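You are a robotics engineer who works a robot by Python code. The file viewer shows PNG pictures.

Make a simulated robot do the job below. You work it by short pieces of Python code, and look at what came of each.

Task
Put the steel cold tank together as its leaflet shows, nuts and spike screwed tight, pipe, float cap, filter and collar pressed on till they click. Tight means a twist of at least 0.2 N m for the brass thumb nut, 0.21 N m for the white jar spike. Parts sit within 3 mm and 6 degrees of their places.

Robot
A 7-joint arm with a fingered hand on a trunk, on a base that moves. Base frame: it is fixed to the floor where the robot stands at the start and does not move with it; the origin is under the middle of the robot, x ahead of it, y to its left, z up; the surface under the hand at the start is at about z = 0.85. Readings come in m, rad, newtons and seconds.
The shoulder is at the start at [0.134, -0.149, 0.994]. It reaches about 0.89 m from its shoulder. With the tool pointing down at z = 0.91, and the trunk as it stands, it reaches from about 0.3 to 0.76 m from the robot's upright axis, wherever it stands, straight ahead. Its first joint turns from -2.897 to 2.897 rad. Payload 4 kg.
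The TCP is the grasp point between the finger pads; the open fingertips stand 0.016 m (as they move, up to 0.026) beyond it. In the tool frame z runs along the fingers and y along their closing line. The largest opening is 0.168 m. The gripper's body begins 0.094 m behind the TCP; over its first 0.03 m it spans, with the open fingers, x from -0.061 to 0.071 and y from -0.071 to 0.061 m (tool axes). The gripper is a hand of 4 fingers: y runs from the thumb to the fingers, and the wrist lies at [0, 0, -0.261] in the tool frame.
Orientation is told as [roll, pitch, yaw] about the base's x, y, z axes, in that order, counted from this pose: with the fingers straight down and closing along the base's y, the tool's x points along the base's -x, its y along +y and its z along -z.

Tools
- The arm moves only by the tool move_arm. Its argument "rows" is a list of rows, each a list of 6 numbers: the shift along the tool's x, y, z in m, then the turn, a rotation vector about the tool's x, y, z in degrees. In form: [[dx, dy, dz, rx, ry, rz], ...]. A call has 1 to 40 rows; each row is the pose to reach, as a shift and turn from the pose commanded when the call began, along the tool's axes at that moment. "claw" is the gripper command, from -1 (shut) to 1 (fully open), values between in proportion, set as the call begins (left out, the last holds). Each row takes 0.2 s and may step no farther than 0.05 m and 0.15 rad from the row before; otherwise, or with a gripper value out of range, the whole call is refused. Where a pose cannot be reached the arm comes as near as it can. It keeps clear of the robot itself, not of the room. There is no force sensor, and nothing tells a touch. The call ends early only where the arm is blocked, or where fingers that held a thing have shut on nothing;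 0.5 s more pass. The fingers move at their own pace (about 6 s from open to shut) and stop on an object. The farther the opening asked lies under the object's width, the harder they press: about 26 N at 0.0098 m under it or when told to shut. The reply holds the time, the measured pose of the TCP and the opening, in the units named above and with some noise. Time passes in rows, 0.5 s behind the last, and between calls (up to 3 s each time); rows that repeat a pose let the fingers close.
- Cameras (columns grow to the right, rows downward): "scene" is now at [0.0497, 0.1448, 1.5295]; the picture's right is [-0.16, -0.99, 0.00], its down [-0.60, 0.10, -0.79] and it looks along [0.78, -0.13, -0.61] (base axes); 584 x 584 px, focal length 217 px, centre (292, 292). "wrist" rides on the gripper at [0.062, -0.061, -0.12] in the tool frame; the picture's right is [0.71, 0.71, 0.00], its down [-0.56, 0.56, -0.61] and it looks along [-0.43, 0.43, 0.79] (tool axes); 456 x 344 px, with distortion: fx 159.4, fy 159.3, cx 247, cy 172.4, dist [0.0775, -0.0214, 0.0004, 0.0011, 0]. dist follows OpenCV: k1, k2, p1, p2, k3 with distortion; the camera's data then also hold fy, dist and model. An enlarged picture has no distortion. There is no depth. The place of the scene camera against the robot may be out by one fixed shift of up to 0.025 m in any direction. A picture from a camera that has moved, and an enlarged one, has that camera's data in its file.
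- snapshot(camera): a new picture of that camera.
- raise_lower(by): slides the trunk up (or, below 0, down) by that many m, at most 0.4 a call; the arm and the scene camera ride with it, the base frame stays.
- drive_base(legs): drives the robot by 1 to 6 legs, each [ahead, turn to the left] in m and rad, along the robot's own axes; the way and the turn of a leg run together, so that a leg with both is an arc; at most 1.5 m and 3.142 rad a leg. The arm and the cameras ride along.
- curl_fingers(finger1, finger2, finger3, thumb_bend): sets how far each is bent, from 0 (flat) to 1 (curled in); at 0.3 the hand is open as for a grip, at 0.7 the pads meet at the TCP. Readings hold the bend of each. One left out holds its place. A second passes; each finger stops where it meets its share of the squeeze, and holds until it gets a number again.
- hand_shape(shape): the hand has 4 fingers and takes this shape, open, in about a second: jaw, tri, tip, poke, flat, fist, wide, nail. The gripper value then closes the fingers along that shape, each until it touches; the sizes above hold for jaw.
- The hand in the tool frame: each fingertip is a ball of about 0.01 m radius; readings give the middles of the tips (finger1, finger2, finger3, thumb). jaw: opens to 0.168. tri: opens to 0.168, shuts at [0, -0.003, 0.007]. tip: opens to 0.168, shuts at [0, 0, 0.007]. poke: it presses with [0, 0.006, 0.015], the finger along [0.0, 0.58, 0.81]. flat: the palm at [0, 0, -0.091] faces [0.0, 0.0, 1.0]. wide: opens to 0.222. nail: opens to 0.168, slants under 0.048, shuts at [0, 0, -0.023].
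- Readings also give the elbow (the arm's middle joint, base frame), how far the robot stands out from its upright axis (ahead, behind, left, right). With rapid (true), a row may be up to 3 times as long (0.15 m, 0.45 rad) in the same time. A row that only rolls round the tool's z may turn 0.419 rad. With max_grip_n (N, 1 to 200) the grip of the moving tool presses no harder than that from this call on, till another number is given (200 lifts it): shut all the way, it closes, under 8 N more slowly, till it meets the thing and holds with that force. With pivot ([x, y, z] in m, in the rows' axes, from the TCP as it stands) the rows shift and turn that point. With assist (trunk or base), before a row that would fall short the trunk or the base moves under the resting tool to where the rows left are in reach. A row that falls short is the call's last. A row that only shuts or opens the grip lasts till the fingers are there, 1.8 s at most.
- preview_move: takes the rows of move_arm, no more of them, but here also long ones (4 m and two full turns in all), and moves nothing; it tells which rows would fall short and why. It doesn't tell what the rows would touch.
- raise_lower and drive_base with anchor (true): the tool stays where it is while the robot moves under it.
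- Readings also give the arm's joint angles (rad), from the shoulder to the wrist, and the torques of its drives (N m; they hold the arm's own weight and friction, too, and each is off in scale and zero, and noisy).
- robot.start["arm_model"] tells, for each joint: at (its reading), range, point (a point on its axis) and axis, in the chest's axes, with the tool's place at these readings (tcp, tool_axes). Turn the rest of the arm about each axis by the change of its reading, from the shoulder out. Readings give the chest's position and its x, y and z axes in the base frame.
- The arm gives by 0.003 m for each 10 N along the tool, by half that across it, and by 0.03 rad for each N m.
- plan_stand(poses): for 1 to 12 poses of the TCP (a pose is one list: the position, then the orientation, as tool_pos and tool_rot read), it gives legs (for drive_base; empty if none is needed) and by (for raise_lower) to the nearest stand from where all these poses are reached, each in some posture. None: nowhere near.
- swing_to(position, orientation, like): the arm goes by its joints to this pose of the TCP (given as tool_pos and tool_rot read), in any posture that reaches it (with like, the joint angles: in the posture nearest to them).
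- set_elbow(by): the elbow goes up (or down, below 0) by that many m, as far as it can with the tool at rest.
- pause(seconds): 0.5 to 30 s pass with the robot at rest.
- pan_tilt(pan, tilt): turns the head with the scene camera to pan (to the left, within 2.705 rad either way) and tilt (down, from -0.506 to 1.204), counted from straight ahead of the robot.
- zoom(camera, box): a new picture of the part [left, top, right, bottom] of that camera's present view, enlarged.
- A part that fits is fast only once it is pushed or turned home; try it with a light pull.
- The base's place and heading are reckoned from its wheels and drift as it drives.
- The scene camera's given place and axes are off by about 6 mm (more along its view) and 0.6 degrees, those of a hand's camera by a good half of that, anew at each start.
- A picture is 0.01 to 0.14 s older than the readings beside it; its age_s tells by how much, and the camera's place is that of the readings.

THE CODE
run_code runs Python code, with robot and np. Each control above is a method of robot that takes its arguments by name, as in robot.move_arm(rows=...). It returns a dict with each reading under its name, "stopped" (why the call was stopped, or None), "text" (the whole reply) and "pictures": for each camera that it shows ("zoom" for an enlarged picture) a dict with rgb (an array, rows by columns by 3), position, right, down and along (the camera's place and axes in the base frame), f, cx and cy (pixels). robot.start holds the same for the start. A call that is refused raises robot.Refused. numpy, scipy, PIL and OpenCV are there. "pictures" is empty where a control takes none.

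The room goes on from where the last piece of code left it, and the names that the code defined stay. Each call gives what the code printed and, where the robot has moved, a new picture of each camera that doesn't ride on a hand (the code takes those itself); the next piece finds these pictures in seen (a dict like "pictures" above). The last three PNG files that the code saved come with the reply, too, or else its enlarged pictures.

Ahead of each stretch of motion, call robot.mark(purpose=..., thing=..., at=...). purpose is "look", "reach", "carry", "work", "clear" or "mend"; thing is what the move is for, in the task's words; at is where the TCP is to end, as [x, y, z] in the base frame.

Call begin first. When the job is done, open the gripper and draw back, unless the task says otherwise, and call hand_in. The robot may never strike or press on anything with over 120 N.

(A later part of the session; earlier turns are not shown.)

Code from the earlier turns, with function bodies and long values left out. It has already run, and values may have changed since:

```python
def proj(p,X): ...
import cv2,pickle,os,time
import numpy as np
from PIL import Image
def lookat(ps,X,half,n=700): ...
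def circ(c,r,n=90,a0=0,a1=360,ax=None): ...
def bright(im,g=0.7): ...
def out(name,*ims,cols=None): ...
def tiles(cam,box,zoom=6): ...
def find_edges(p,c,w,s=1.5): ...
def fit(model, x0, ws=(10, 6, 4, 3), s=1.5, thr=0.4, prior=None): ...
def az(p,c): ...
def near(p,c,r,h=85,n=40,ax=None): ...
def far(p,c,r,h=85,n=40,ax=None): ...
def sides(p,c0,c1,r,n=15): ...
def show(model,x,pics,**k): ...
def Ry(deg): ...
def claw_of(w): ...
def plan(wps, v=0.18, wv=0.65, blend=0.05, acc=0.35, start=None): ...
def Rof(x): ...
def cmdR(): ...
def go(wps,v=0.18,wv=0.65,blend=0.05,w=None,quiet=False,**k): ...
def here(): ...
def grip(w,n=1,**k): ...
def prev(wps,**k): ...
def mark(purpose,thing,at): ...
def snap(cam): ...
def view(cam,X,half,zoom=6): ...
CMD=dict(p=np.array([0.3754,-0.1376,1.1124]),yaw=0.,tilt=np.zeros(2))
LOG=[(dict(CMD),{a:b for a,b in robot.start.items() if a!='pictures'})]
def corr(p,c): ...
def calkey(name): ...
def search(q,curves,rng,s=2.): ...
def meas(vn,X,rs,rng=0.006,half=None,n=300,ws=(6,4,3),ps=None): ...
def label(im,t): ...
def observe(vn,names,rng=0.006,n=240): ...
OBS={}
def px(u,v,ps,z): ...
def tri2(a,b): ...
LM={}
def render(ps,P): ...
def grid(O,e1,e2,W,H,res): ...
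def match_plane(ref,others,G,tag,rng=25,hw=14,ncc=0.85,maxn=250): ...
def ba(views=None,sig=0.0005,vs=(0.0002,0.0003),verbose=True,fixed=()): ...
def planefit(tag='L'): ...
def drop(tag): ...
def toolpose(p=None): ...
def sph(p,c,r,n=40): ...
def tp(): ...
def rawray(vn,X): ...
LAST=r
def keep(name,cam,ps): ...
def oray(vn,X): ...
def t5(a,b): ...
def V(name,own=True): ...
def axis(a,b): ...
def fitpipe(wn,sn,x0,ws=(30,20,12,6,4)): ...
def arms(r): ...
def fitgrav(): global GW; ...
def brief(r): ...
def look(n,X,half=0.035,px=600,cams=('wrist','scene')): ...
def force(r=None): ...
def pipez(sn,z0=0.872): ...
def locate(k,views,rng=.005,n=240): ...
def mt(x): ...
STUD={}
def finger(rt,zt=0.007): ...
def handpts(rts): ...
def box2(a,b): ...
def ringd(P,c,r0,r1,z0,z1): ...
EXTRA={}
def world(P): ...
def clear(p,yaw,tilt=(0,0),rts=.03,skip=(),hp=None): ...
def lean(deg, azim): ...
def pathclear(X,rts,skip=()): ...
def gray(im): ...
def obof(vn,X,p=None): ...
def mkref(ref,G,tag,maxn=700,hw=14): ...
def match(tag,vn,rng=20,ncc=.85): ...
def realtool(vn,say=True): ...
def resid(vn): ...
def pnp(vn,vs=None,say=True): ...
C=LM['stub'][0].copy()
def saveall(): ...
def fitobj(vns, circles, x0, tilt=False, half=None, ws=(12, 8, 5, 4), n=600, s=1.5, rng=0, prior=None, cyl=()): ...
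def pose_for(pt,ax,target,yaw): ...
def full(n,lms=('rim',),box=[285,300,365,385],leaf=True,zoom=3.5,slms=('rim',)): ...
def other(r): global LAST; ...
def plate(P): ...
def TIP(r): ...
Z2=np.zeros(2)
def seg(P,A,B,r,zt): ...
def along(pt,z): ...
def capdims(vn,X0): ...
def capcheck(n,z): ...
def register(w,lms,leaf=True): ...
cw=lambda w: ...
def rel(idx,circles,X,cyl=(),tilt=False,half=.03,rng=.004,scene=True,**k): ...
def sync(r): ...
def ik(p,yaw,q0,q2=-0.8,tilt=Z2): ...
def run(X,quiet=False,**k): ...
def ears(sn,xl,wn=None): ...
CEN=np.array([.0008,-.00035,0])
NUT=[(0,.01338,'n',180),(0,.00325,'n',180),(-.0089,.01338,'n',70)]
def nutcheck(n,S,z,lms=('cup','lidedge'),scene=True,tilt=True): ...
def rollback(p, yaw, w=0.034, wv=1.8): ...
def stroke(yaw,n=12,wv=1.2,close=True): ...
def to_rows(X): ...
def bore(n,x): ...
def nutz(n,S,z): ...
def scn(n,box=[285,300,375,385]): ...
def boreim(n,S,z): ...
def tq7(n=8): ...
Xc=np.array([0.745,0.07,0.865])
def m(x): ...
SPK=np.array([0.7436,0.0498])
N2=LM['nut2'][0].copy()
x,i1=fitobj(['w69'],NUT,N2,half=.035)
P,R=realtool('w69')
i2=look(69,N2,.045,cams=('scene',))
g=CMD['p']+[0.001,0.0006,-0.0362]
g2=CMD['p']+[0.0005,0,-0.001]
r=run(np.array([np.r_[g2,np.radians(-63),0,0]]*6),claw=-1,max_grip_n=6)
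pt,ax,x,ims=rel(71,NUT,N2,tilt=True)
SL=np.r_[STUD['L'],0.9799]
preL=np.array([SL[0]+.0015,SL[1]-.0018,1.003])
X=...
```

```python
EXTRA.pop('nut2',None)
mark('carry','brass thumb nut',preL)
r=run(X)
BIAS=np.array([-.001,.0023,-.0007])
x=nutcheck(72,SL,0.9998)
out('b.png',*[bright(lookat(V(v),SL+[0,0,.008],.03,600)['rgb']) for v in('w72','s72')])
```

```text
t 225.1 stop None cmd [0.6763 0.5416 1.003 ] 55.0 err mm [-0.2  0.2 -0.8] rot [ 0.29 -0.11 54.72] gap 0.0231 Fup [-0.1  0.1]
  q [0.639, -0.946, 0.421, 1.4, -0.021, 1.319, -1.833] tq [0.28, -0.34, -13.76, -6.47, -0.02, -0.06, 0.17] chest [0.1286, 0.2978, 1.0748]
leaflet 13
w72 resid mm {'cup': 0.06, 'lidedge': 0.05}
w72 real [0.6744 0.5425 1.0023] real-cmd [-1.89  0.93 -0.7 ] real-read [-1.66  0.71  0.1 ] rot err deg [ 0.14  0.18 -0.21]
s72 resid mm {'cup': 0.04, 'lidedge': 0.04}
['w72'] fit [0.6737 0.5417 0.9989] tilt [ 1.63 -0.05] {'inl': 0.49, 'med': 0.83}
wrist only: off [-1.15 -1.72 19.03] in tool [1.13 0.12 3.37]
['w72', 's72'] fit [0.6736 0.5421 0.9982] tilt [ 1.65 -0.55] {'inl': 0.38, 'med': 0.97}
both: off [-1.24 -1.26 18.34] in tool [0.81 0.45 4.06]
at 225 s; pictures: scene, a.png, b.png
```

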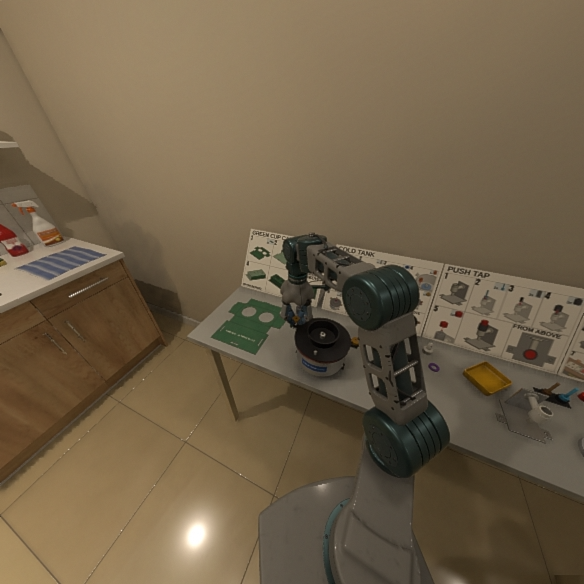

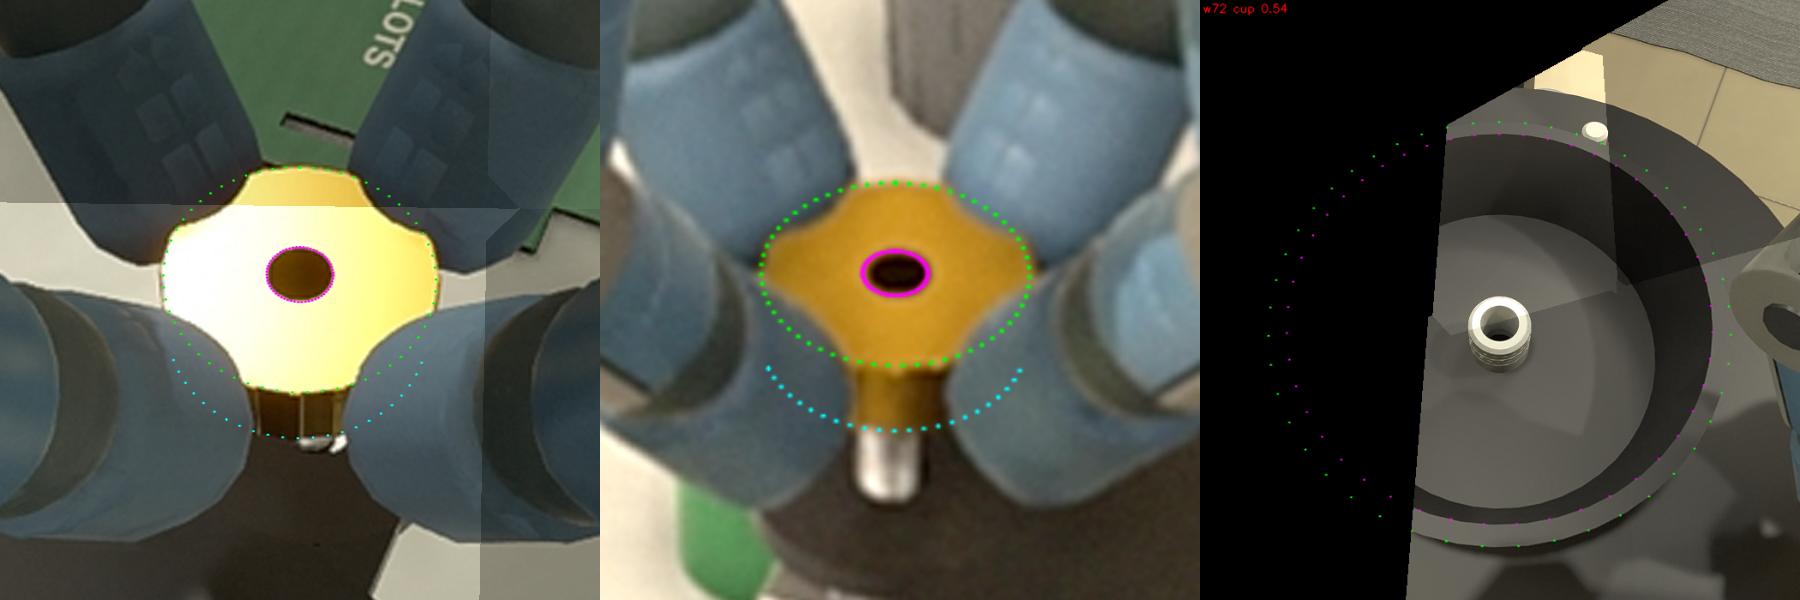

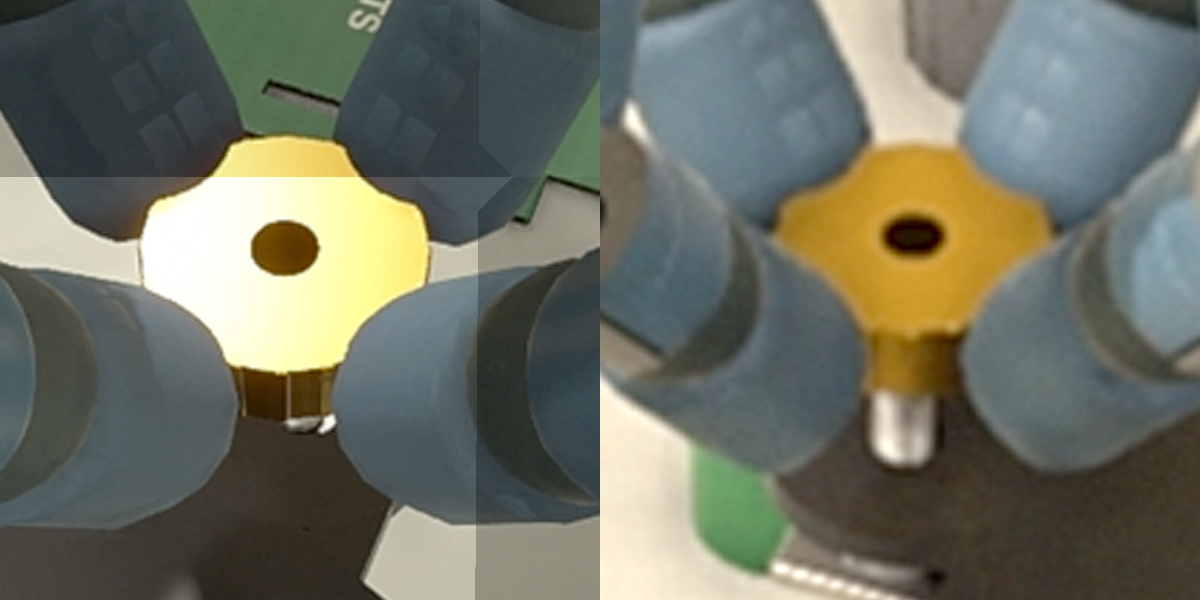

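```python
g=CMD['p']+[.001,.001,-.004]
mark('carry','brass thumb nut',g)
r=go([(g,55,Z2)],v=.03)
x=nutcheck(73,SL,0.9948)
```

```text
t 225.8 stop None cmd [0.6773 0.5426 0.999 ] 55.0 err mm [-1.1  0.   0.2] rot [ 0.29 -0.11 54.66] gap 0.0231 Fup [0.3 0.7]
  q [0.635, -0.942, 0.429, 1.396, -0.023, 1.314, -1.833] tq [-0.03, -0.13, -13.66, -6.3, 0.17, -0.03, 0.12] chest [0.1285, 0.2978, 1.0748]
leaflet 13
w73 resid mm {'cup': 0.06, 'lidedge': 0.05}
w73 real [0.6758 0.544  0.9995] real-cmd [-1.49  1.44  0.52] real-read [-0.35  1.43  0.32] rot err deg [ 0.2   0.19 -0.27]
s73 resid mm {'cup': 0.05, 'lidedge': 0.04}
['w73'] fit [0.6751 0.5433 0.9961] tilt [ 0.8  -0.33] {'inl': 0.58, 'med': 0.74}
wrist only: off [ 0.25 -0.12 16.17] in tool [1.07 0.17 3.45]
['w73', 's73'] fit [0.675  0.5437 0.9955] tilt [ 1.14 -0.67] {'inl': 0.41, 'med': 0.87}
both: off [ 0.17  0.28 15.56] in tool [0.79 0.46 4.06]
at 226 s; pictures: scene, a.png
```

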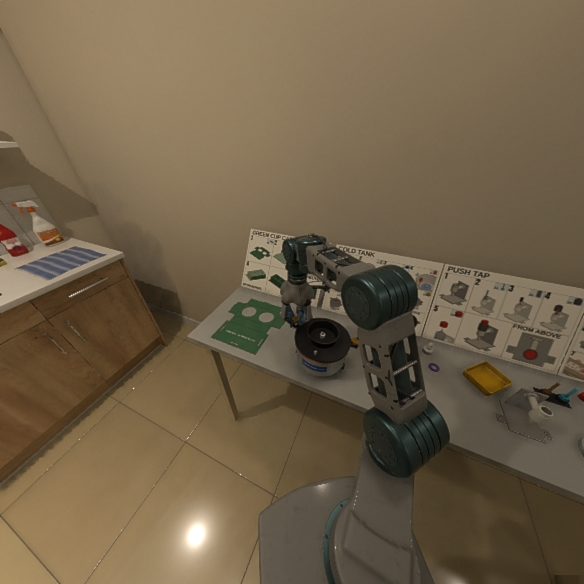

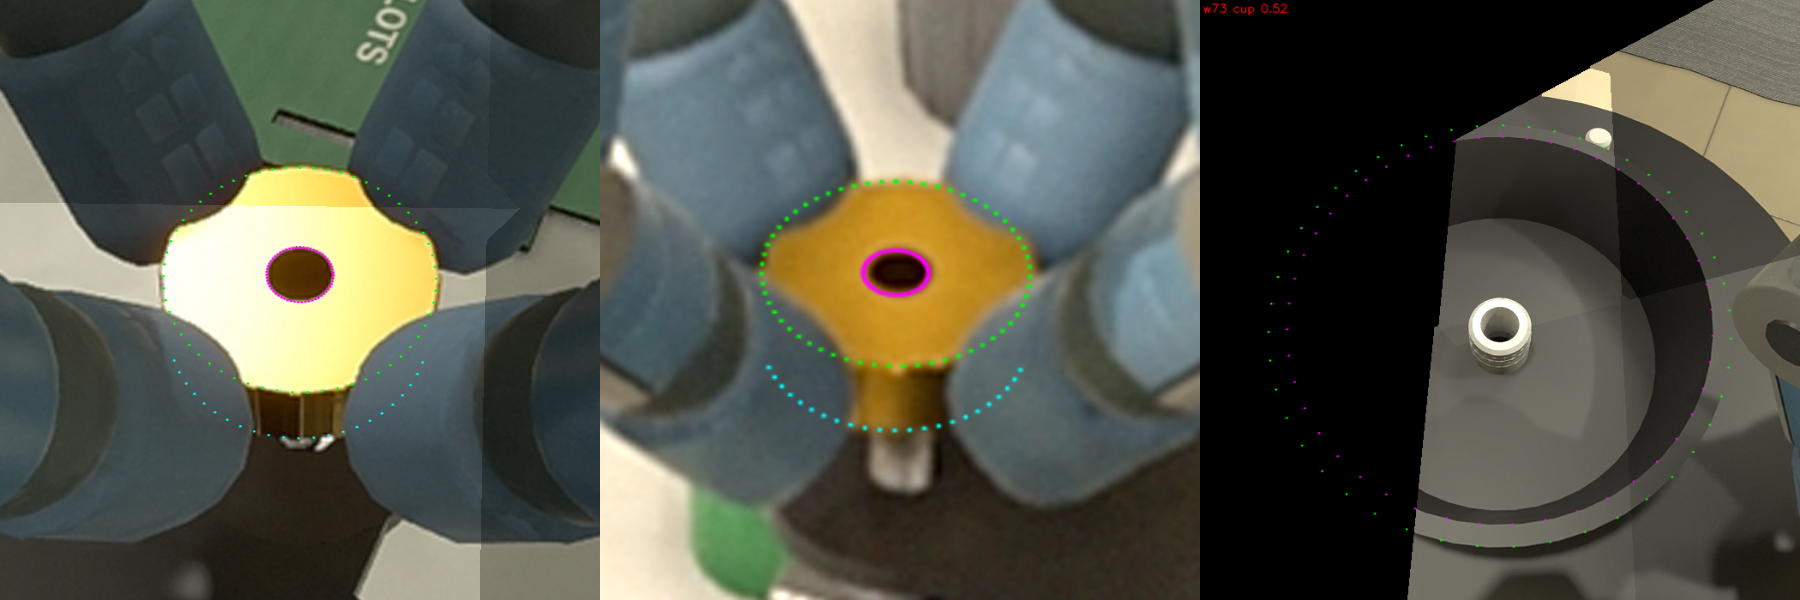

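```python
g=CMD['p']+[0,-.0002,-.0125]
mark('carry','brass thumb nut',g)
r=go([(g+[0,0,.006],55,Z2)],v=.03)
if force().mean()<3: r=go([(g,55,Z2)],v=.03)
x=nutcheck(74,SL,0.9858)
```

```text
t 226.6 stop None cmd [0.6773 0.5424 0.9925] 55.0 err mm [-0.3 -0.2 -1.3] rot [ 0.29 -0.11 54.66] gap 0.0231 Fup [-0.3 -0.2]
  q [0.642, -0.951, 0.435, 1.415, -0.021, 1.29, -1.833] tq [-0.22, 0.09, -13.99, -6.52, 0.0, -0.03, 0.15] chest [0.1286, 0.2979, 1.0748]
t 227.5 stop None cmd [0.6773 0.5424 0.9865] 55.0 err mm [-1.9 -0.6  2.4] rot [-0.23 -0.17 55.18] gap 0.0232 Fup [4.9 8.3]
  q [0.644, -0.962, 0.435, 1.428, 0.003, 1.276, -1.855] tq [0.29, -0.23, -11.73, -4.1, 0.02, 0.71, 0.14] chest [0.1284, 0.298, 1.0749]
leaflet 13
w74 resid mm {'cup': 0.05, 'lidedge': 0.06}
w74 real [0.675  0.5436 0.9886] real-cmd [-2.31  1.26  2.14] real-read [-0.37  1.85 -0.26] rot err deg [ 0.02 -0.22  0.16]
s74 resid mm {'cup': 0.05, 'lidedge': 0.01}
['w74'] fit [0.6746 0.543  0.9859] tilt [-1.37 -0.61] {'inl': 0.57, 'med': 0.64}
wrist only: off [-0.26 -0.38  5.99] in tool [0.79 0.01 2.74]
['w74', 's74'] fit [0.6745 0.5434 0.9854] tilt [-0.41 -0.83] {'inl': 0.46, 'med': 0.72}
both: off [-0.32 -0.03  5.48] in tool [0.54 0.27 3.26]
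at 227 s; pictures: scene, a.png
```

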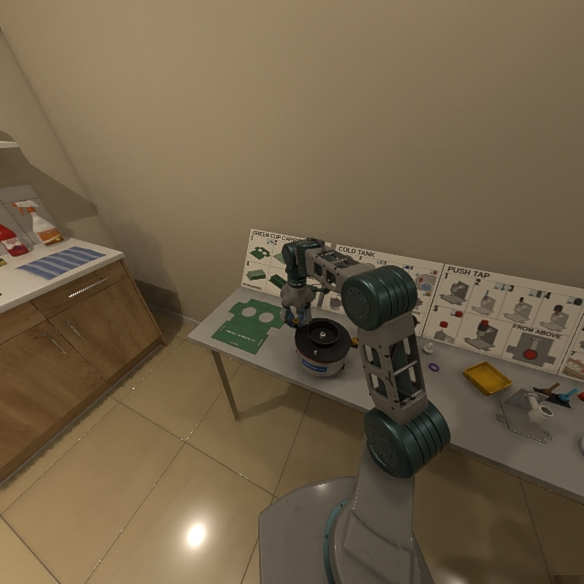

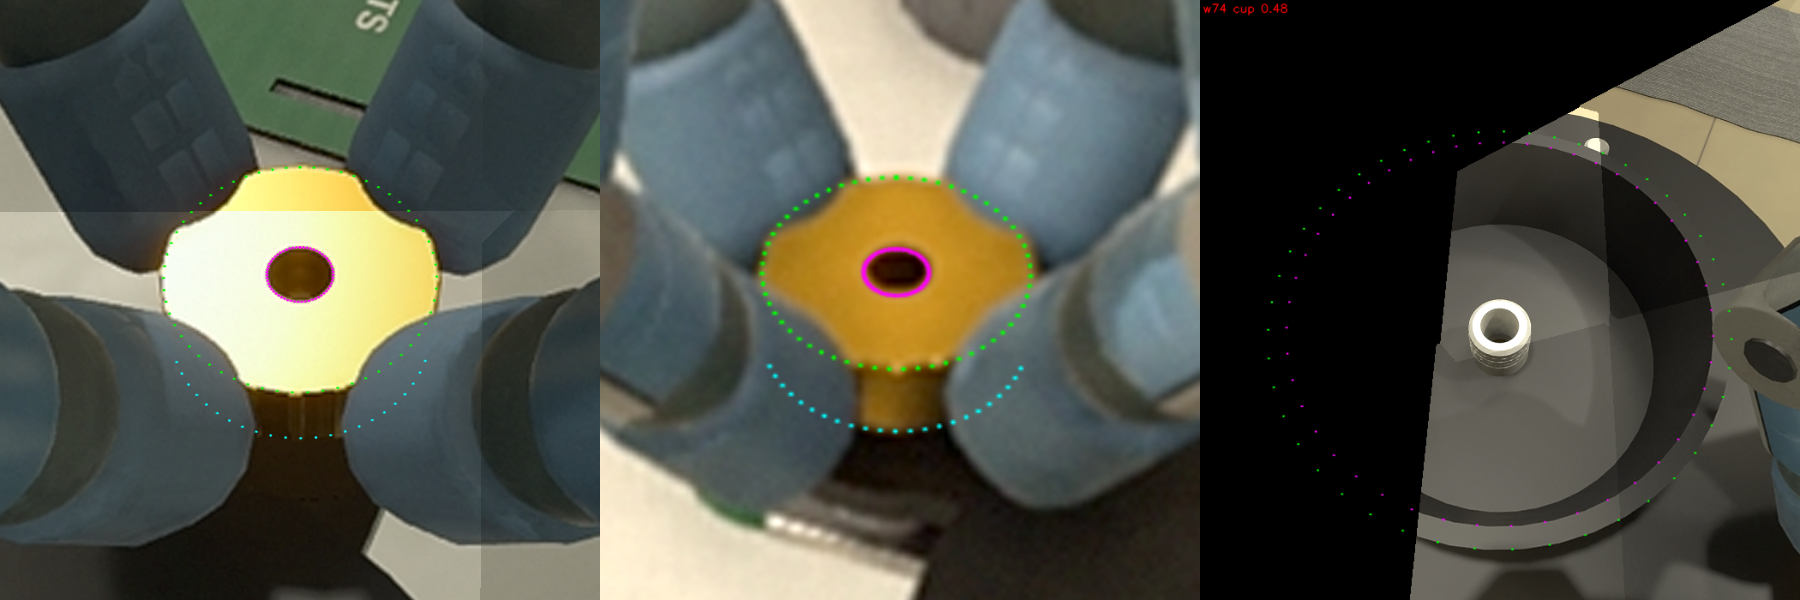

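```python
pL=CMD['p'].copy()
for y in(-230,-240,-250,95,105): print(y,robot.preview_move(rows=to_rows(plan([(pL,y,Z2)],v=.1,wv=1.5)))['text'][:60])
mark('work','brass thumb nut',pL)
r=stroke(-225,n=12,wv=1.3,close=False); TURN=280
print(r["joints allow a turn about the tool's z of"])
scn(75); out('a.png',nutz(74,SL,0.9855),nutz(75,SL,0.9848),*boreim(75,SL,.9848))
```

```text
-230 every row is in reach
fingertips at the last pose, as now be
-240 every row is in reach
fingertips at the last pose, as now be
-250 every row is in reach
fingertips at the last pose, as now be
95 every row is in reach
fingertips at the last pose, as now be
105 every row is in reach
fingertips at the last pose, as now be
t 232.3 stop None cmd [0.6773 0.5424 0.9865] -225.0 err mm [-0.4  1.1  1.6] rot [  0.11  -0.11 134.93] gap 0.0241 Fup [3.2 0.6]
  q [0.211, -0.389, 0.272, 1.667, -0.005, 1.204, 2.906] tq [1.06, 1.47, -10.68, -6.18, 0.49, -0.3, 0.19] chest [0.1281, 0.2979, 1.075]
  tips [[0.02, 0.0002, 0.0049], [-0.0012, 0.02, 0.0058], [-0.0195, -0.0006, 0.0069], [-0.0005, -0.0186, 0.0057]]
[0.175, -5.934]
unregistered: s75 resid mm {'cup': 0.31, 'lidedge': 0.33}
s75 resid mm {'cup': 0.05, 'lidedge': 0.06}
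s 74 y off 0.22 top above stud 5.23 {'inl': 0.24, 'med': 0.9}
s 75 y off -0.32 top above stud 4.64 {'inl': 0.31, 'med': 0.76}
['w75'] fit [0.6772 0.5441 0.9838] tilt [] {'inl': 0.59, 'med': 0.49}
in tool mm [ 1.04 -0.18  1.97] axis deg [-0.07 -0.01] world off [ 0.05 -0.29 -1.97]
at 232 s; pictures: scene, a.png
```

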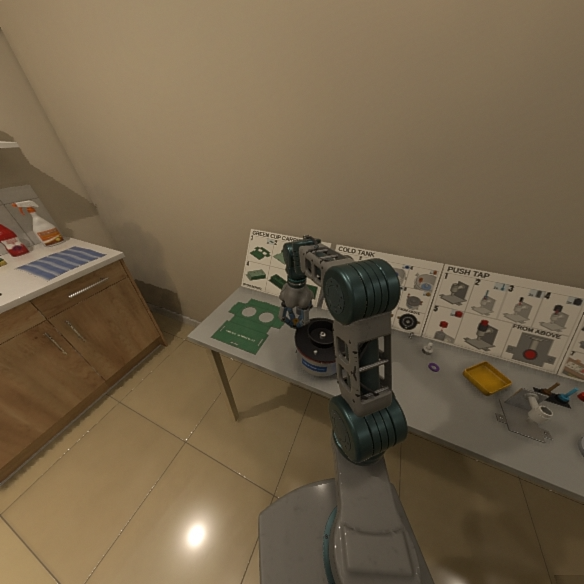

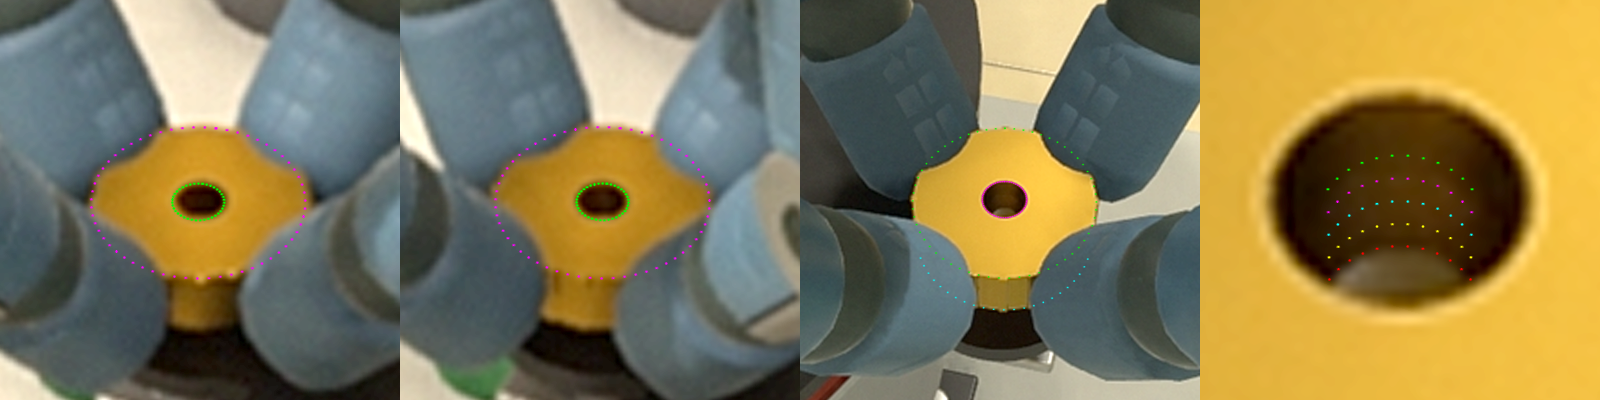

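```python
pL=np.array([0.6772,0.5424,0.9864]); ims=[]
mark('work','brass thumb nut',pL)
for k in range(3):
    r=rollback(pL,95)
    r=stroke(-225,n=8,wv=1.5); TURN+=320
    z=0.9848-.00089*(k+1)
    scn(76+k); ims+=[nutz(76+k,SL,z),*boreim(76+k,SL,z)]
    if r['joint torques'][6]>0.22: break
out('a.png',*ims,cols=3); print(TURN)
```

```text
t 237.2 stop None cmd [0.6772 0.5424 0.9864] 95.0 err mm [ 0.8 -1.2 -0.4] rot [ 0.06  0.23 95.45] gap 0.0343 Fup [0.7 0.8]
  q [0.66, -0.981, 0.452, 1.408, 0.005, 1.281, -2.553] tq [-0.16, 0.21, -13.72, -6.22, 0.0, 0.08, 0.17] chest [0.1286, 0.2979, 1.0752]
  tips [[0.0263, -0.0006, 0.006], [0.0003, 0.0262, 0.0073], [-0.0275, -0.0004, 0.0067], [0.0006, -0.0259, 0.0058]]
t 242.8 stop None cmd [0.6772 0.5424 0.9864] -225.0 err mm [-0.1 -0.6 -0.8] rot [ -0.06  -0.06 134.87] gap 0.0235 Fup [-2.7  0.6]
  q [0.204, -0.379, 0.267, 1.677, -0.003, 1.196, 2.901] tq [1.47, 1.05, -12.87, -6.17, 0.46, 0.53, 0.19] chest [0.1288, 0.2981, 1.075]
  tips [[0.02, 0.0001, 0.0062], [0.0001, 0.0205, 0.0068], [-0.0211, 0.0003, 0.0055], [0.0006, -0.0201, 0.0061]]
unregistered: s76 resid mm {'cup': 0.3, 'lidedge': 0.3}
s76 resid mm {'cup': 0.03, 'lidedge': 0.03}
s 76 y off -0.14 top above stud 3.69 {'inl': 0.35, 'med': 0.77}
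['w76'] fit [0.6768 0.5442 0.9849] tilt [] {'inl': 0.56, 'med': 0.49}
in tool mm [ 0.8  -0.12  0.78] axis deg [ 0.02 -0.13] world off [-0.16 -0.16 -0.78]
t 247.4 stop None cmd [0.6772 0.5424 0.9864] 95.0 err mm [ 0.  -0.1  0.3] rot [ 0.17  0.23 95.23] gap 0.0334 Fup [-0.4  0.8]
  q [0.667, -0.99, 0.459, 1.403, 0.002, 1.286, -2.548] tq [0.23, -0.24, -14.26, -6.24, 0.0, -0.08, 0.15] chest [0.1286, 0.2977, 1.0758]
  tips [[0.0255, -0.0001, 0.0058], [0.0002, 0.0265, 0.007], [-0.0262, 0.0003, 0.0067], [-0.0002, -0.0258, 0.0075]]
t 253.1 stop None cmd [0.6772 0.5424 0.9864] -225.0 err mm [ 0.1  0.3 -0.2] rot [ -0.06  -0.11 134.93] gap 0.0211 Fup [-3.1 -4.1]
  q [0.234, -0.419, 0.274, 1.67, -0.005, 1.197, 2.911] tq [-0.02, 0.2, -13.12, -7.5, 0.27, -0.16, 0.12] chest [0.1286, 0.2979, 1.0754]
  tips [[0.0202, 0.0, 0.0065], [-0.0004, 0.0207, 0.0083], [-0.0214, 0.0003, 0.0068], [0.0, -0.021, 0.0069]]
unregistered: s77 resid mm {'cup': 0.31, 'lidedge': 0.26}
s77 resid mm {'cup': 0.06, 'lidedge': 0.02}
s 77 y off -0.02 top above stud 2.98 {'inl': 0.33, 'med': 0.66}
['w77'] fit [0.6774 0.5449 0.9838] tilt [] {'inl': 0.59, 'med': 0.68}
in tool mm [ 0.7  -0.96  1.87] axis deg [ 0.   -0.11] world off [ 0.36  0.5  -1.87]
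t 257.8 stop None cmd [0.6772 0.5424 0.9864] 95.0 err mm [-1.7 -0.3  0.9] rot [ 0.    0.   95.05] gap 0.0347 Fup [-0.3  1.1]
  q [0.677, -1.002, 0.461, 1.395, 0.0, 1.288, -2.541] tq [0.32, -0.23, -14.28, -6.16, 0.02, -0.09, 0.13] chest [0.1285, 0.2978, 1.0749]
  tips [[0.0271, 0.0001, 0.0058], [-0.0004, 0.0257, 0.0065], [-0.027, 0.0003, 0.0066], [0.0003, -0.0267, 0.0066]]
t 263.5 stop None cmd [0.6772 0.5424 0.9864] -225.0 err mm [-0.2  0.4 -0.1] rot [  0.34   0.   134.76] gap 0.0219 Fup [-1.6 -3. ]
  q [0.218, -0.4, 0.276, 1.667, -0.003, 1.204, 2.908] tq [0.62, 0.12, -12.56, -7.19, 0.4, -0.07, 0.11] chest [0.1286, 0.2981, 1.0751]
  tips [[0.0195, -0.0001, 0.0062], [-0.0004, 0.0205, 0.0072], [-0.0207, 0.0001, 0.0057], [-0.0003, -0.0195, 0.0075]]
unregistered: s78 resid mm {'cup': 0.34, 'lidedge': 0.39}
s78 resid mm {'cup': 0.06, 'lidedge': 0.08}
s 78 y off -0.21 top above stud 1.99 {'inl': 0.3, 'med': 1.05}
['w78'] fit [0.677  0.5445 0.9824] tilt [] {'inl': 0.58, 'med': 0.52}
in tool mm [ 0.71 -0.46  3.28] axis deg [-0.06  0.13] world off [ 0.01  0.14 -3.28]
1240
at 264 s; pictures: scene, a.png
```

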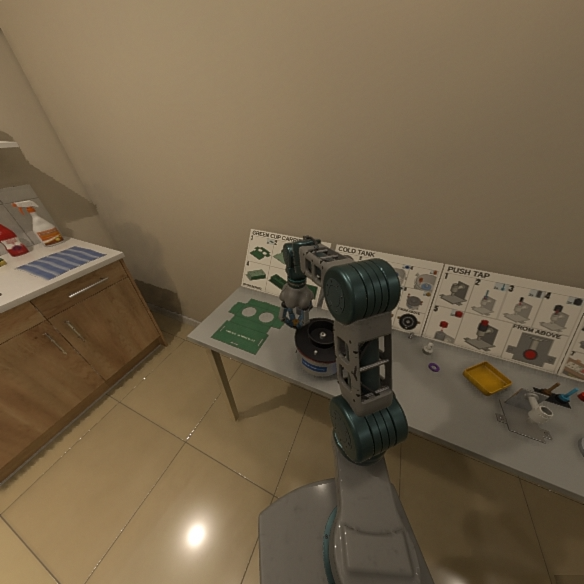

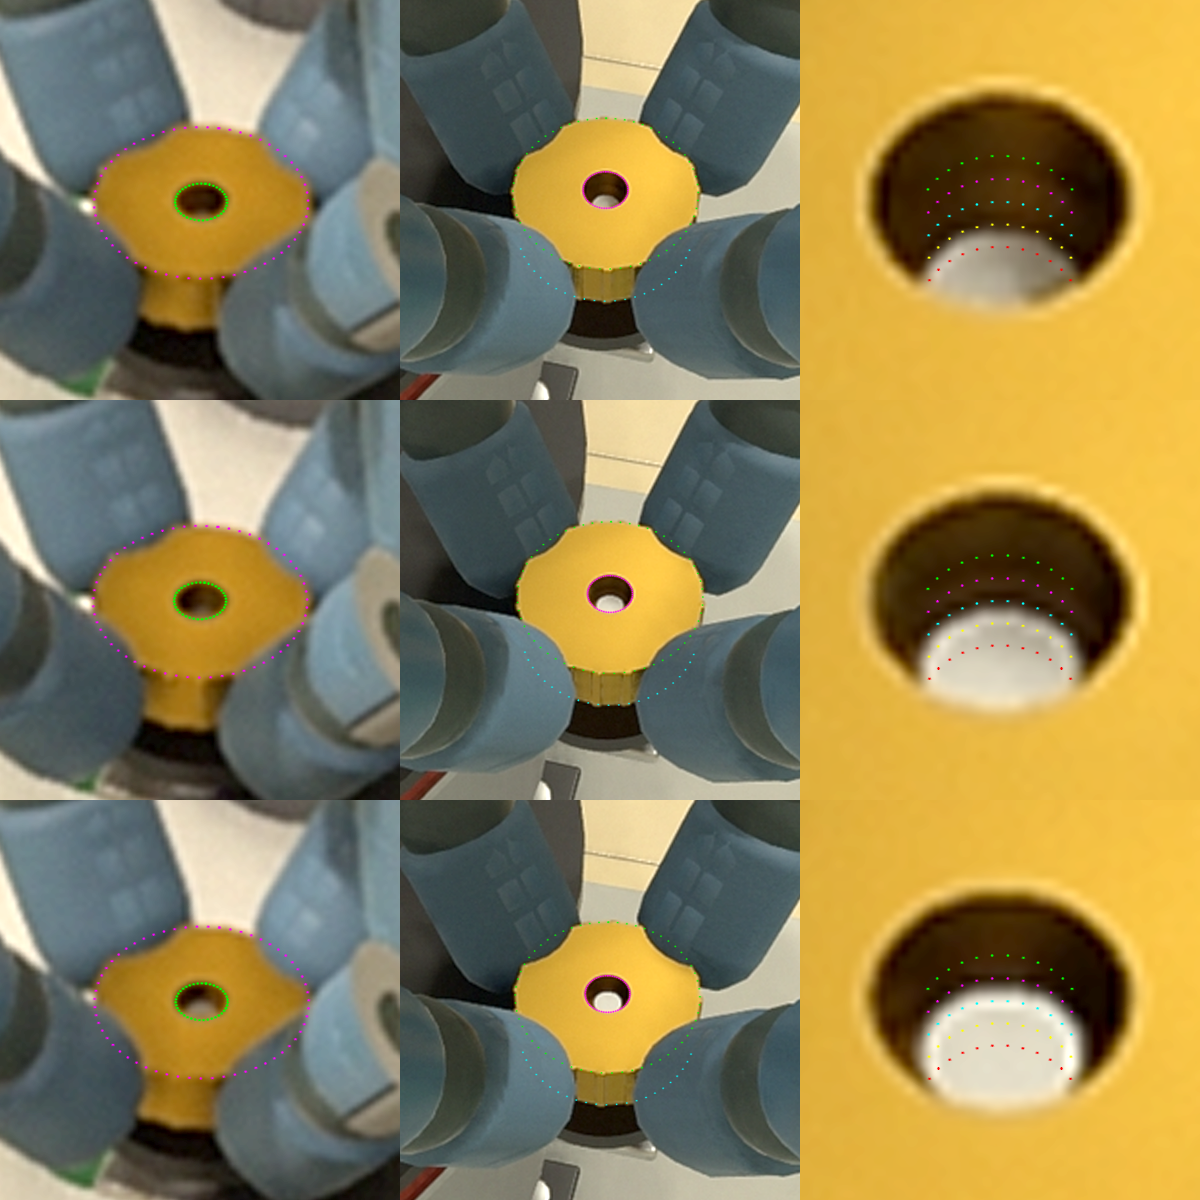

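```python
pL=np.array([0.6772,0.5424,0.9859])
mark('work','brass thumb nut',pL)
r=rollback(pL,98)
r=stroke(-130,n=12,wv=1.5)
while LAST['joint torques'][6]<0.43 and CMD['yaw']>-220:
    go([(pL,CMD['yaw']-(18 if LAST['joint torques'][6]<.22 else 10),Z2)],v=.1,wv=0.8,claw=-1,max_grip_n=22)
scn(79); out('a.png',nutz(79,SL,0.9812),*boreim(79,SL,.9812))
```

```text
t 268.6 stop None cmd [0.6772 0.5424 0.9859] 98.0 err mm [ 0.2 -0.1  0.4] rot [ 0.    0.11 98.2 ] gap 0.034 Fup [-0.6  1. ]
  q [0.702, -1.03, 0.475, 1.377, 0.003, 1.29, -2.594] tq [-0.14, -0.45, -14.53, -6.18, 0.17, -0.1, 0.11] chest [0.1286, 0.2978, 1.0755]
  tips [[0.0259, -0.0004, 0.0058], [-0.0005, 0.0267, 0.0072], [-0.0277, 0.0, 0.0056], [-0.0007, -0.0259, 0.0073]]
t 273.0 stop None cmd [0.6772 0.5424 0.9859] -130.0 err mm [-2.1  1.3 -1. ] rot [  -0.11    0.06 -130.23] gap 0.021 Fup [ 0.6 -0. ]
  q [0.394, -0.639, 0.325, 1.599, -0.007, 1.216, 1.321] tq [1.43, 1.69, -12.31, -6.39, 0.53, 0.41, 0.15] chest [0.1283, 0.2982, 1.0748]
  tips [[0.0205, 0.0003, 0.0064], [0.0003, 0.0197, 0.0068], [-0.0195, 0.0011, 0.0058], [-0.0004, -0.0194, 0.0073]]
t 274.1 stop None cmd [0.6772 0.5424 0.9859] -148.0 err mm [-1.9  1.3 -1.1] rot [  -0.06    0.11 -147.71] gap 0.0211 Fup [-2.2  2.5]
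  q [0.356, -0.588, 0.309, 1.621, -0.007, 1.21, 1.614] tq [0.74, 0.91, -13.21, -5.68, 0.51, 0.71, 0.3] chest [0.1288, 0.2983, 1.0748]
t 275.0 stop None cmd [0.6772 0.5424 0.9859] -158.0 err mm [-1.8  1.3 -1.1] rot [  -0.17    0.11 -157.62] gap 0.0216 Fup [-2.7 -0.5]
  q [0.333, -0.56, 0.302, 1.632, -0.002, 1.206, 1.773] tq [1.17, 1.3, -13.34, -6.49, 0.71, 0.18, 0.4] chest [0.1286, 0.2982, 1.0748]
t 275.8 stop None cmd [0.6772 0.5424 0.9859] -168.0 err mm [-1.6  1.2 -1.1] rot [   0.17   -0.11 -167.53] gap 0.0216 Fup [-1.7 -1.8]
  q [0.349, -0.583, 0.312, 1.62, 0.002, 1.211, 1.951] tq [1.41, 1.73, -13.06, -6.86, 0.83, 0.33, 0.41] chest [0.1286, 0.2982, 1.0755]
t 276.7 stop None cmd [0.6772 0.5424 0.9859] -178.0 err mm [ 0.5  2.1 -1.5] rot [   0.17   -0.11 -177.33] gap 0.0216 Fup [-2.5  0.5]
  q [0.326, -0.55, 0.307, 1.627, 0.0, 1.211, 2.115] tq [1.18, 1.51, -13.29, -6.22, 0.68, 0.44, 0.46] chest [0.1287, 0.2982, 1.0755]
unregistered: s79 resid mm {'cup': 0.28, 'lidedge': 0.25}
s79 resid mm {'cup': 0.05, 'lidedge': 0.03}
s 79 y off -0.34 top above stud 1.1 {'inl': 0.14, 'med': 0.74}
['w79'] fit [0.6765 0.545  0.9825] tilt [] {'inl': 0.52, 'med': 0.38}
in tool mm [ 0.37 -0.3   2.68] axis deg [-0.07 -0.06] world off [-0.43 -0.07 -2.68]
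at 277 s; pictures: scene, a.png
```

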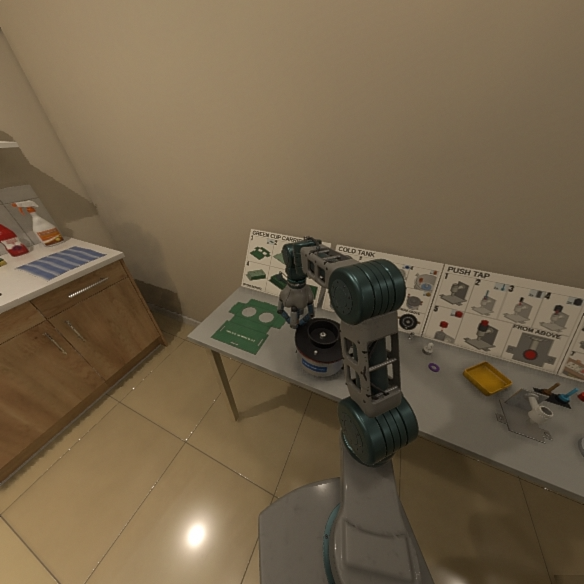

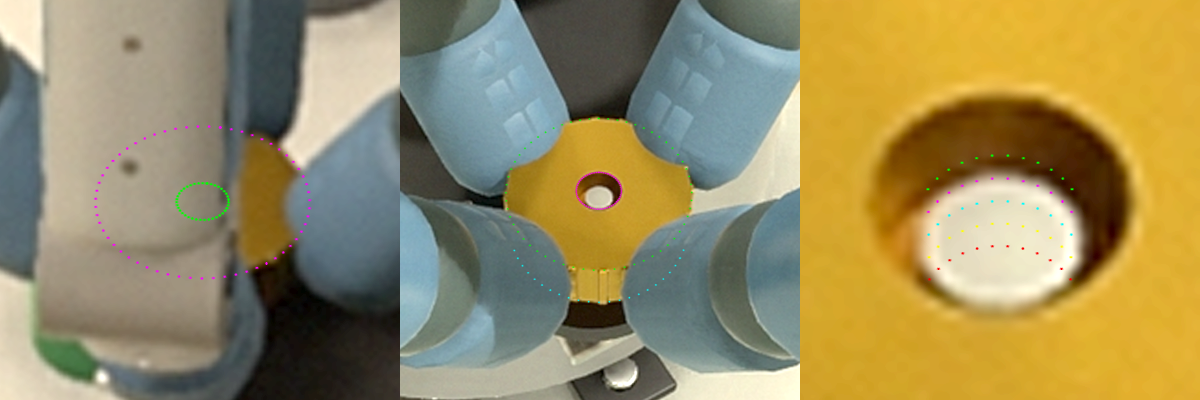

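```python
for c,r in LOG:
    if 105<r['time']<138: print(np.round(c['p'],4),round(c['yaw'],1),r['time'],r['shape'],r['finger_gap'],np.round(np.mean(np.array(r['fingertips'])[:,2]),4),force(r))
W0=LM['washer'][0].copy()
vs=('w69','w60','s0','s6')
qs=[lookat(V(v),W0,.024,600) for v in vs]
def m(x):
    c=np.r_[x[:2],0]; L=[]
    for q in qs[:1]+qs[2:]:
        L+=[(q,circ(c+[0,0,x[2]],x[3],80)),(q,near(q,c+[0,0,x[4]],x[3],70,30)),(q,circ(c+[0,0,x[2]],x[5],50)),(q,far(q,c+[0,0,x[6]],x[7],60,30))]
    return L
x,i=fit(m,[*W0[:2],0.8566,0.0168,0.852,0.0093,.8528,.0084],ws=(12,8,5,4)); print(x,i)
out('a.png',*show(m,x,qs),cols=4)
St=LM['lidstub'][0]
vs=('w72','w74','s72','s79')
qs=[lookat(V(v),St-[0,0,.008],.02,600) for v in vs]
def m2(x):
    c=np.r_[x[:2],0]; L=[]
    for q in qs:
        L+=[(q,circ(c+[0,0,x[2]],.0046,40))]+[(q,s) for s in sides(q,c+[0,0,.969],c+[0,0,.982],x[3])]+[(q,near(q,c+[0,0,x[4]],x[3],60,20))]
    return L
x2,i=fit(m2,[*St,0.0078,.9676],ws=(12,8,5,4)); print(x2,i)
out('b.png',*show(m2,x2,qs),cols=4)
```

```text
[0.7309 0.2844 1.02  ] 82.0 106.7 tip 0.0276 -0.0032 [ 0.5 -1.3]
[0.7309 0.2844 1.02  ] 82.0 107.6 wide 0.2218 -0.0104 [-0.  -0.9]
[0.7309 0.2844 0.895 ] 82.0 109.8 wide 0.1983 -0.0031 [-0.8 -0.9]
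[0.7289 0.2852 0.8645] 82.0 111.3 wide 0.1905 -0.0001 [-0.4 -0.1]
[0.7296 0.2852 0.8635] 82.0 112.8 wide 0.1827 0.0031 [ 1.9 -0.4]
[0.7324 0.2824 0.8885] 82.0 114.1 wide 0.1837 0.0031 [-0.3 -0.7]
[0.6331 0.4439 0.9801] 42.0 118.3 wide 0.1822 0.0034 [-1.   0.9]
[0.6333 0.4457 0.9766] 42.0 119.1 wide 0.1822 0.0034 [ 0.9 -0.6]
[0.6333 0.4454 0.9678] 42.0 120.1 wide 0.1822 0.0034 [3.5 4.4]
[0.6333 0.4454 0.9678] 42.0 121.1 wide 0.2004 -0.0036 [ 0.7 -0.7]
[0.6333 0.4454 1.0028] 42.0 122.4 wide 0.2005 -0.004 [1.4 0.3]
[0.5692 0.1608 0.9155] 55.0 125.9 wide 0.1285 0.007 [-0.1 -1.9]
[0.5763 0.1721 1.0029] 54.4 126.3 wide 0.1285 0.007 [-0.6 -2. ]
[0.5692 0.1608 0.975 ] 55.0 128.8 wide 0.1285 0.007 [-0.6 -0.2]
[0.5692 0.1608 0.9135] 55.0 130.1 wide 0.1285 0.007 [1.1 0.6]
[0.5693 0.1595 0.8815] 55.0 131.5 wide 0.1134 0.0073 [0.5 0.5]
[0.5693 0.1595 0.8815] 55.0 133.0 wide 0.0964 0.0067 [ 0.4 -1.3]
[0.6357 0.443  1.0206] 55.0 137.3 wide 0.0963 0.0067 [-2.5 -1.1]
[0.6751 0.0447 0.8566 0.0169 0.8519 0.0093 0.8527 0.0085] {'inl': 0.52, 'med': 0.72}
[0.6332 0.4443 0.9839 0.0081 0.968 ] {'inl': 0.52, 'med': 0.82}
at 277 s; pictures: none, as the robot has not moved
```

```python
for f in('a.png','b.png'):
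    im=np.array(Image.open(f)); out(f,*[im[:,i*600:i*600+600] for i in range(4)],cols=2)
```

```text
at 277 s; pictures: a.png, b.png
```

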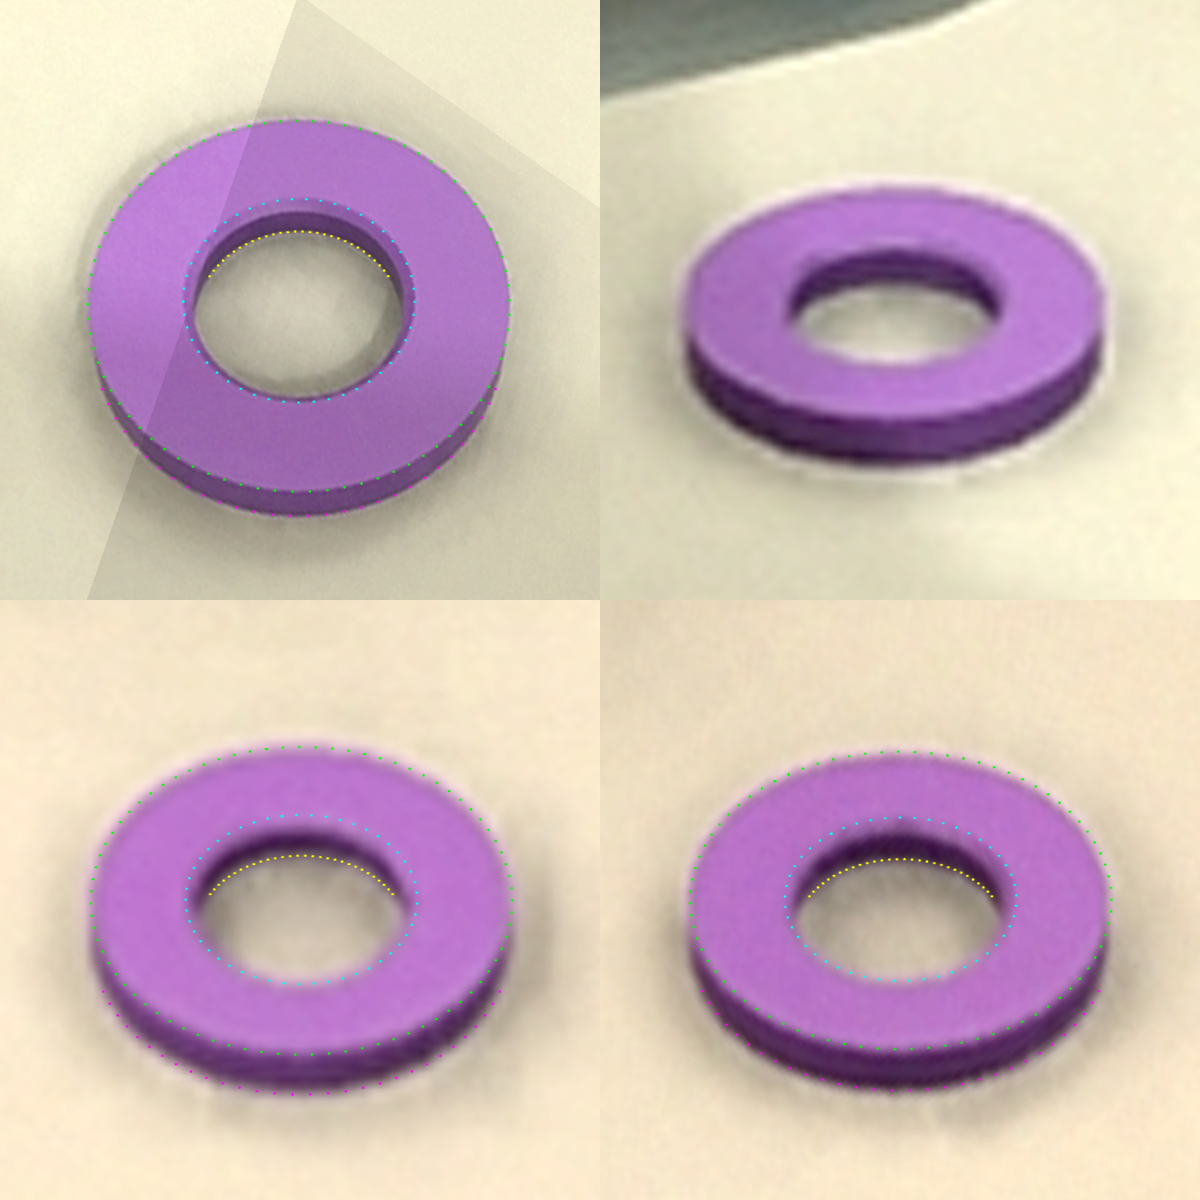

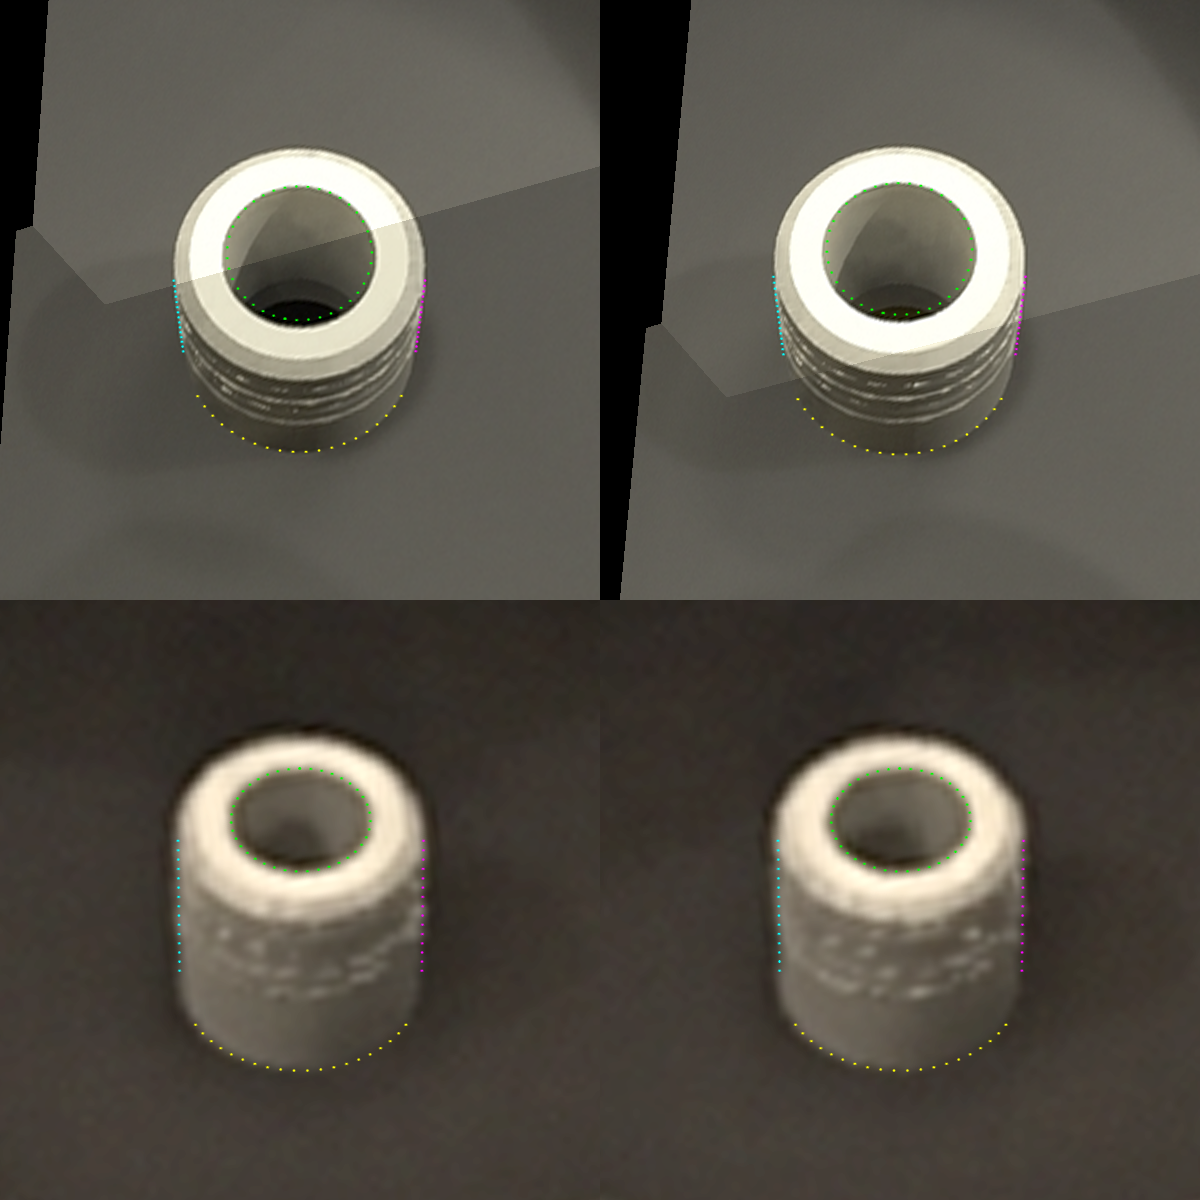

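```python
def handoverlay(sv,P,R,rts,X,half=.06,n=800):
    q=lookat(V(sv),X,half,n); im=bright(q['rgb']).copy(); S,N=handpts(rts)
    for s,nm in zip(S,N):
        if nm.startswith('dist'):
            c=P+R@(s[:3]+CEN); uv=proj(q,c)[0]; rr=s[3]*q['f']/np.linalg.norm(c-q['position'])
            cv2.circle(im,(int(uv[0]*16),int(uv[1]*16)),int(rr*16),(255,0,0),1,cv2.LINE_AA,4)
    return im
R62=Ry(80); P62=np.array([0.6305,0.3375,0.9846+.002])-R62@np.array([.001,-.0004,0])
im1=handoverlay('s62',P62,R62,[(.0263,.0065)]*4,P62+[0,0,.03])
R79=Ry(-177.4); P79=np.array([SL[0],SL[1],0.9814+.003])-R79@np.array([.0004,-.0003,0])
im2=handoverlay('s79',P79,R79,[(.019,.0055)]*4,P79+[0,0,.03])
out('a.png',im1,im2)
def cupd(P):
    r=np.hypot(P[:,0]-C[0],P[:,1]-C[1]); A=np.array([.0446,.9676]); B=np.array([.0505,.9954]); Q=np.c_[r,P[:,2]]
    t=np.clip((Q-A)@(B-A)/((B-A)@(B-A)),0,1); return np.minimum(np.linalg.norm(Q-A-t[:,None]*(B-A),axis=1)-.0021,ringd(P,C,.0484,.0526,.995,.9975))
EXTRA['cup']=cupd
EXTRA['nutL']=lambda P:ringd(P,STUD['L'],-1,.0137,.9676,.9816)
for rt in(.023,.026,.028,.03):
    print(rt,[(z,clear([C[0],C[1],z],45,rts=rt,skip=('lid',))[0]) for z in(.984,.987,.990,.993,.996,.999)])
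```

```text
0.023 [(0.984, 0.4), (0.987, 2.1), (0.99, 4.0), (0.993, 5.3), (0.996, 7.0), (0.999, 8.9)]
0.026 [(0.984, -1.7), (0.987, 0.4), (0.99, 1.5), (0.993, 3.1), (0.996, 5.0), (0.999, 6.3)]
0.028 [(0.984, -2.9), (0.987, -1.1), (0.99, -0.0), (0.993, 1.7), (0.996, 3.5), (0.999, 4.7)]
0.03 [(0.984, -3.8), (0.987, -2.8), (0.99, -1.4), (0.993, 0.6), (0.996, 1.8), (0.999, 3.2)]
at 277 s; pictures: a.png
```

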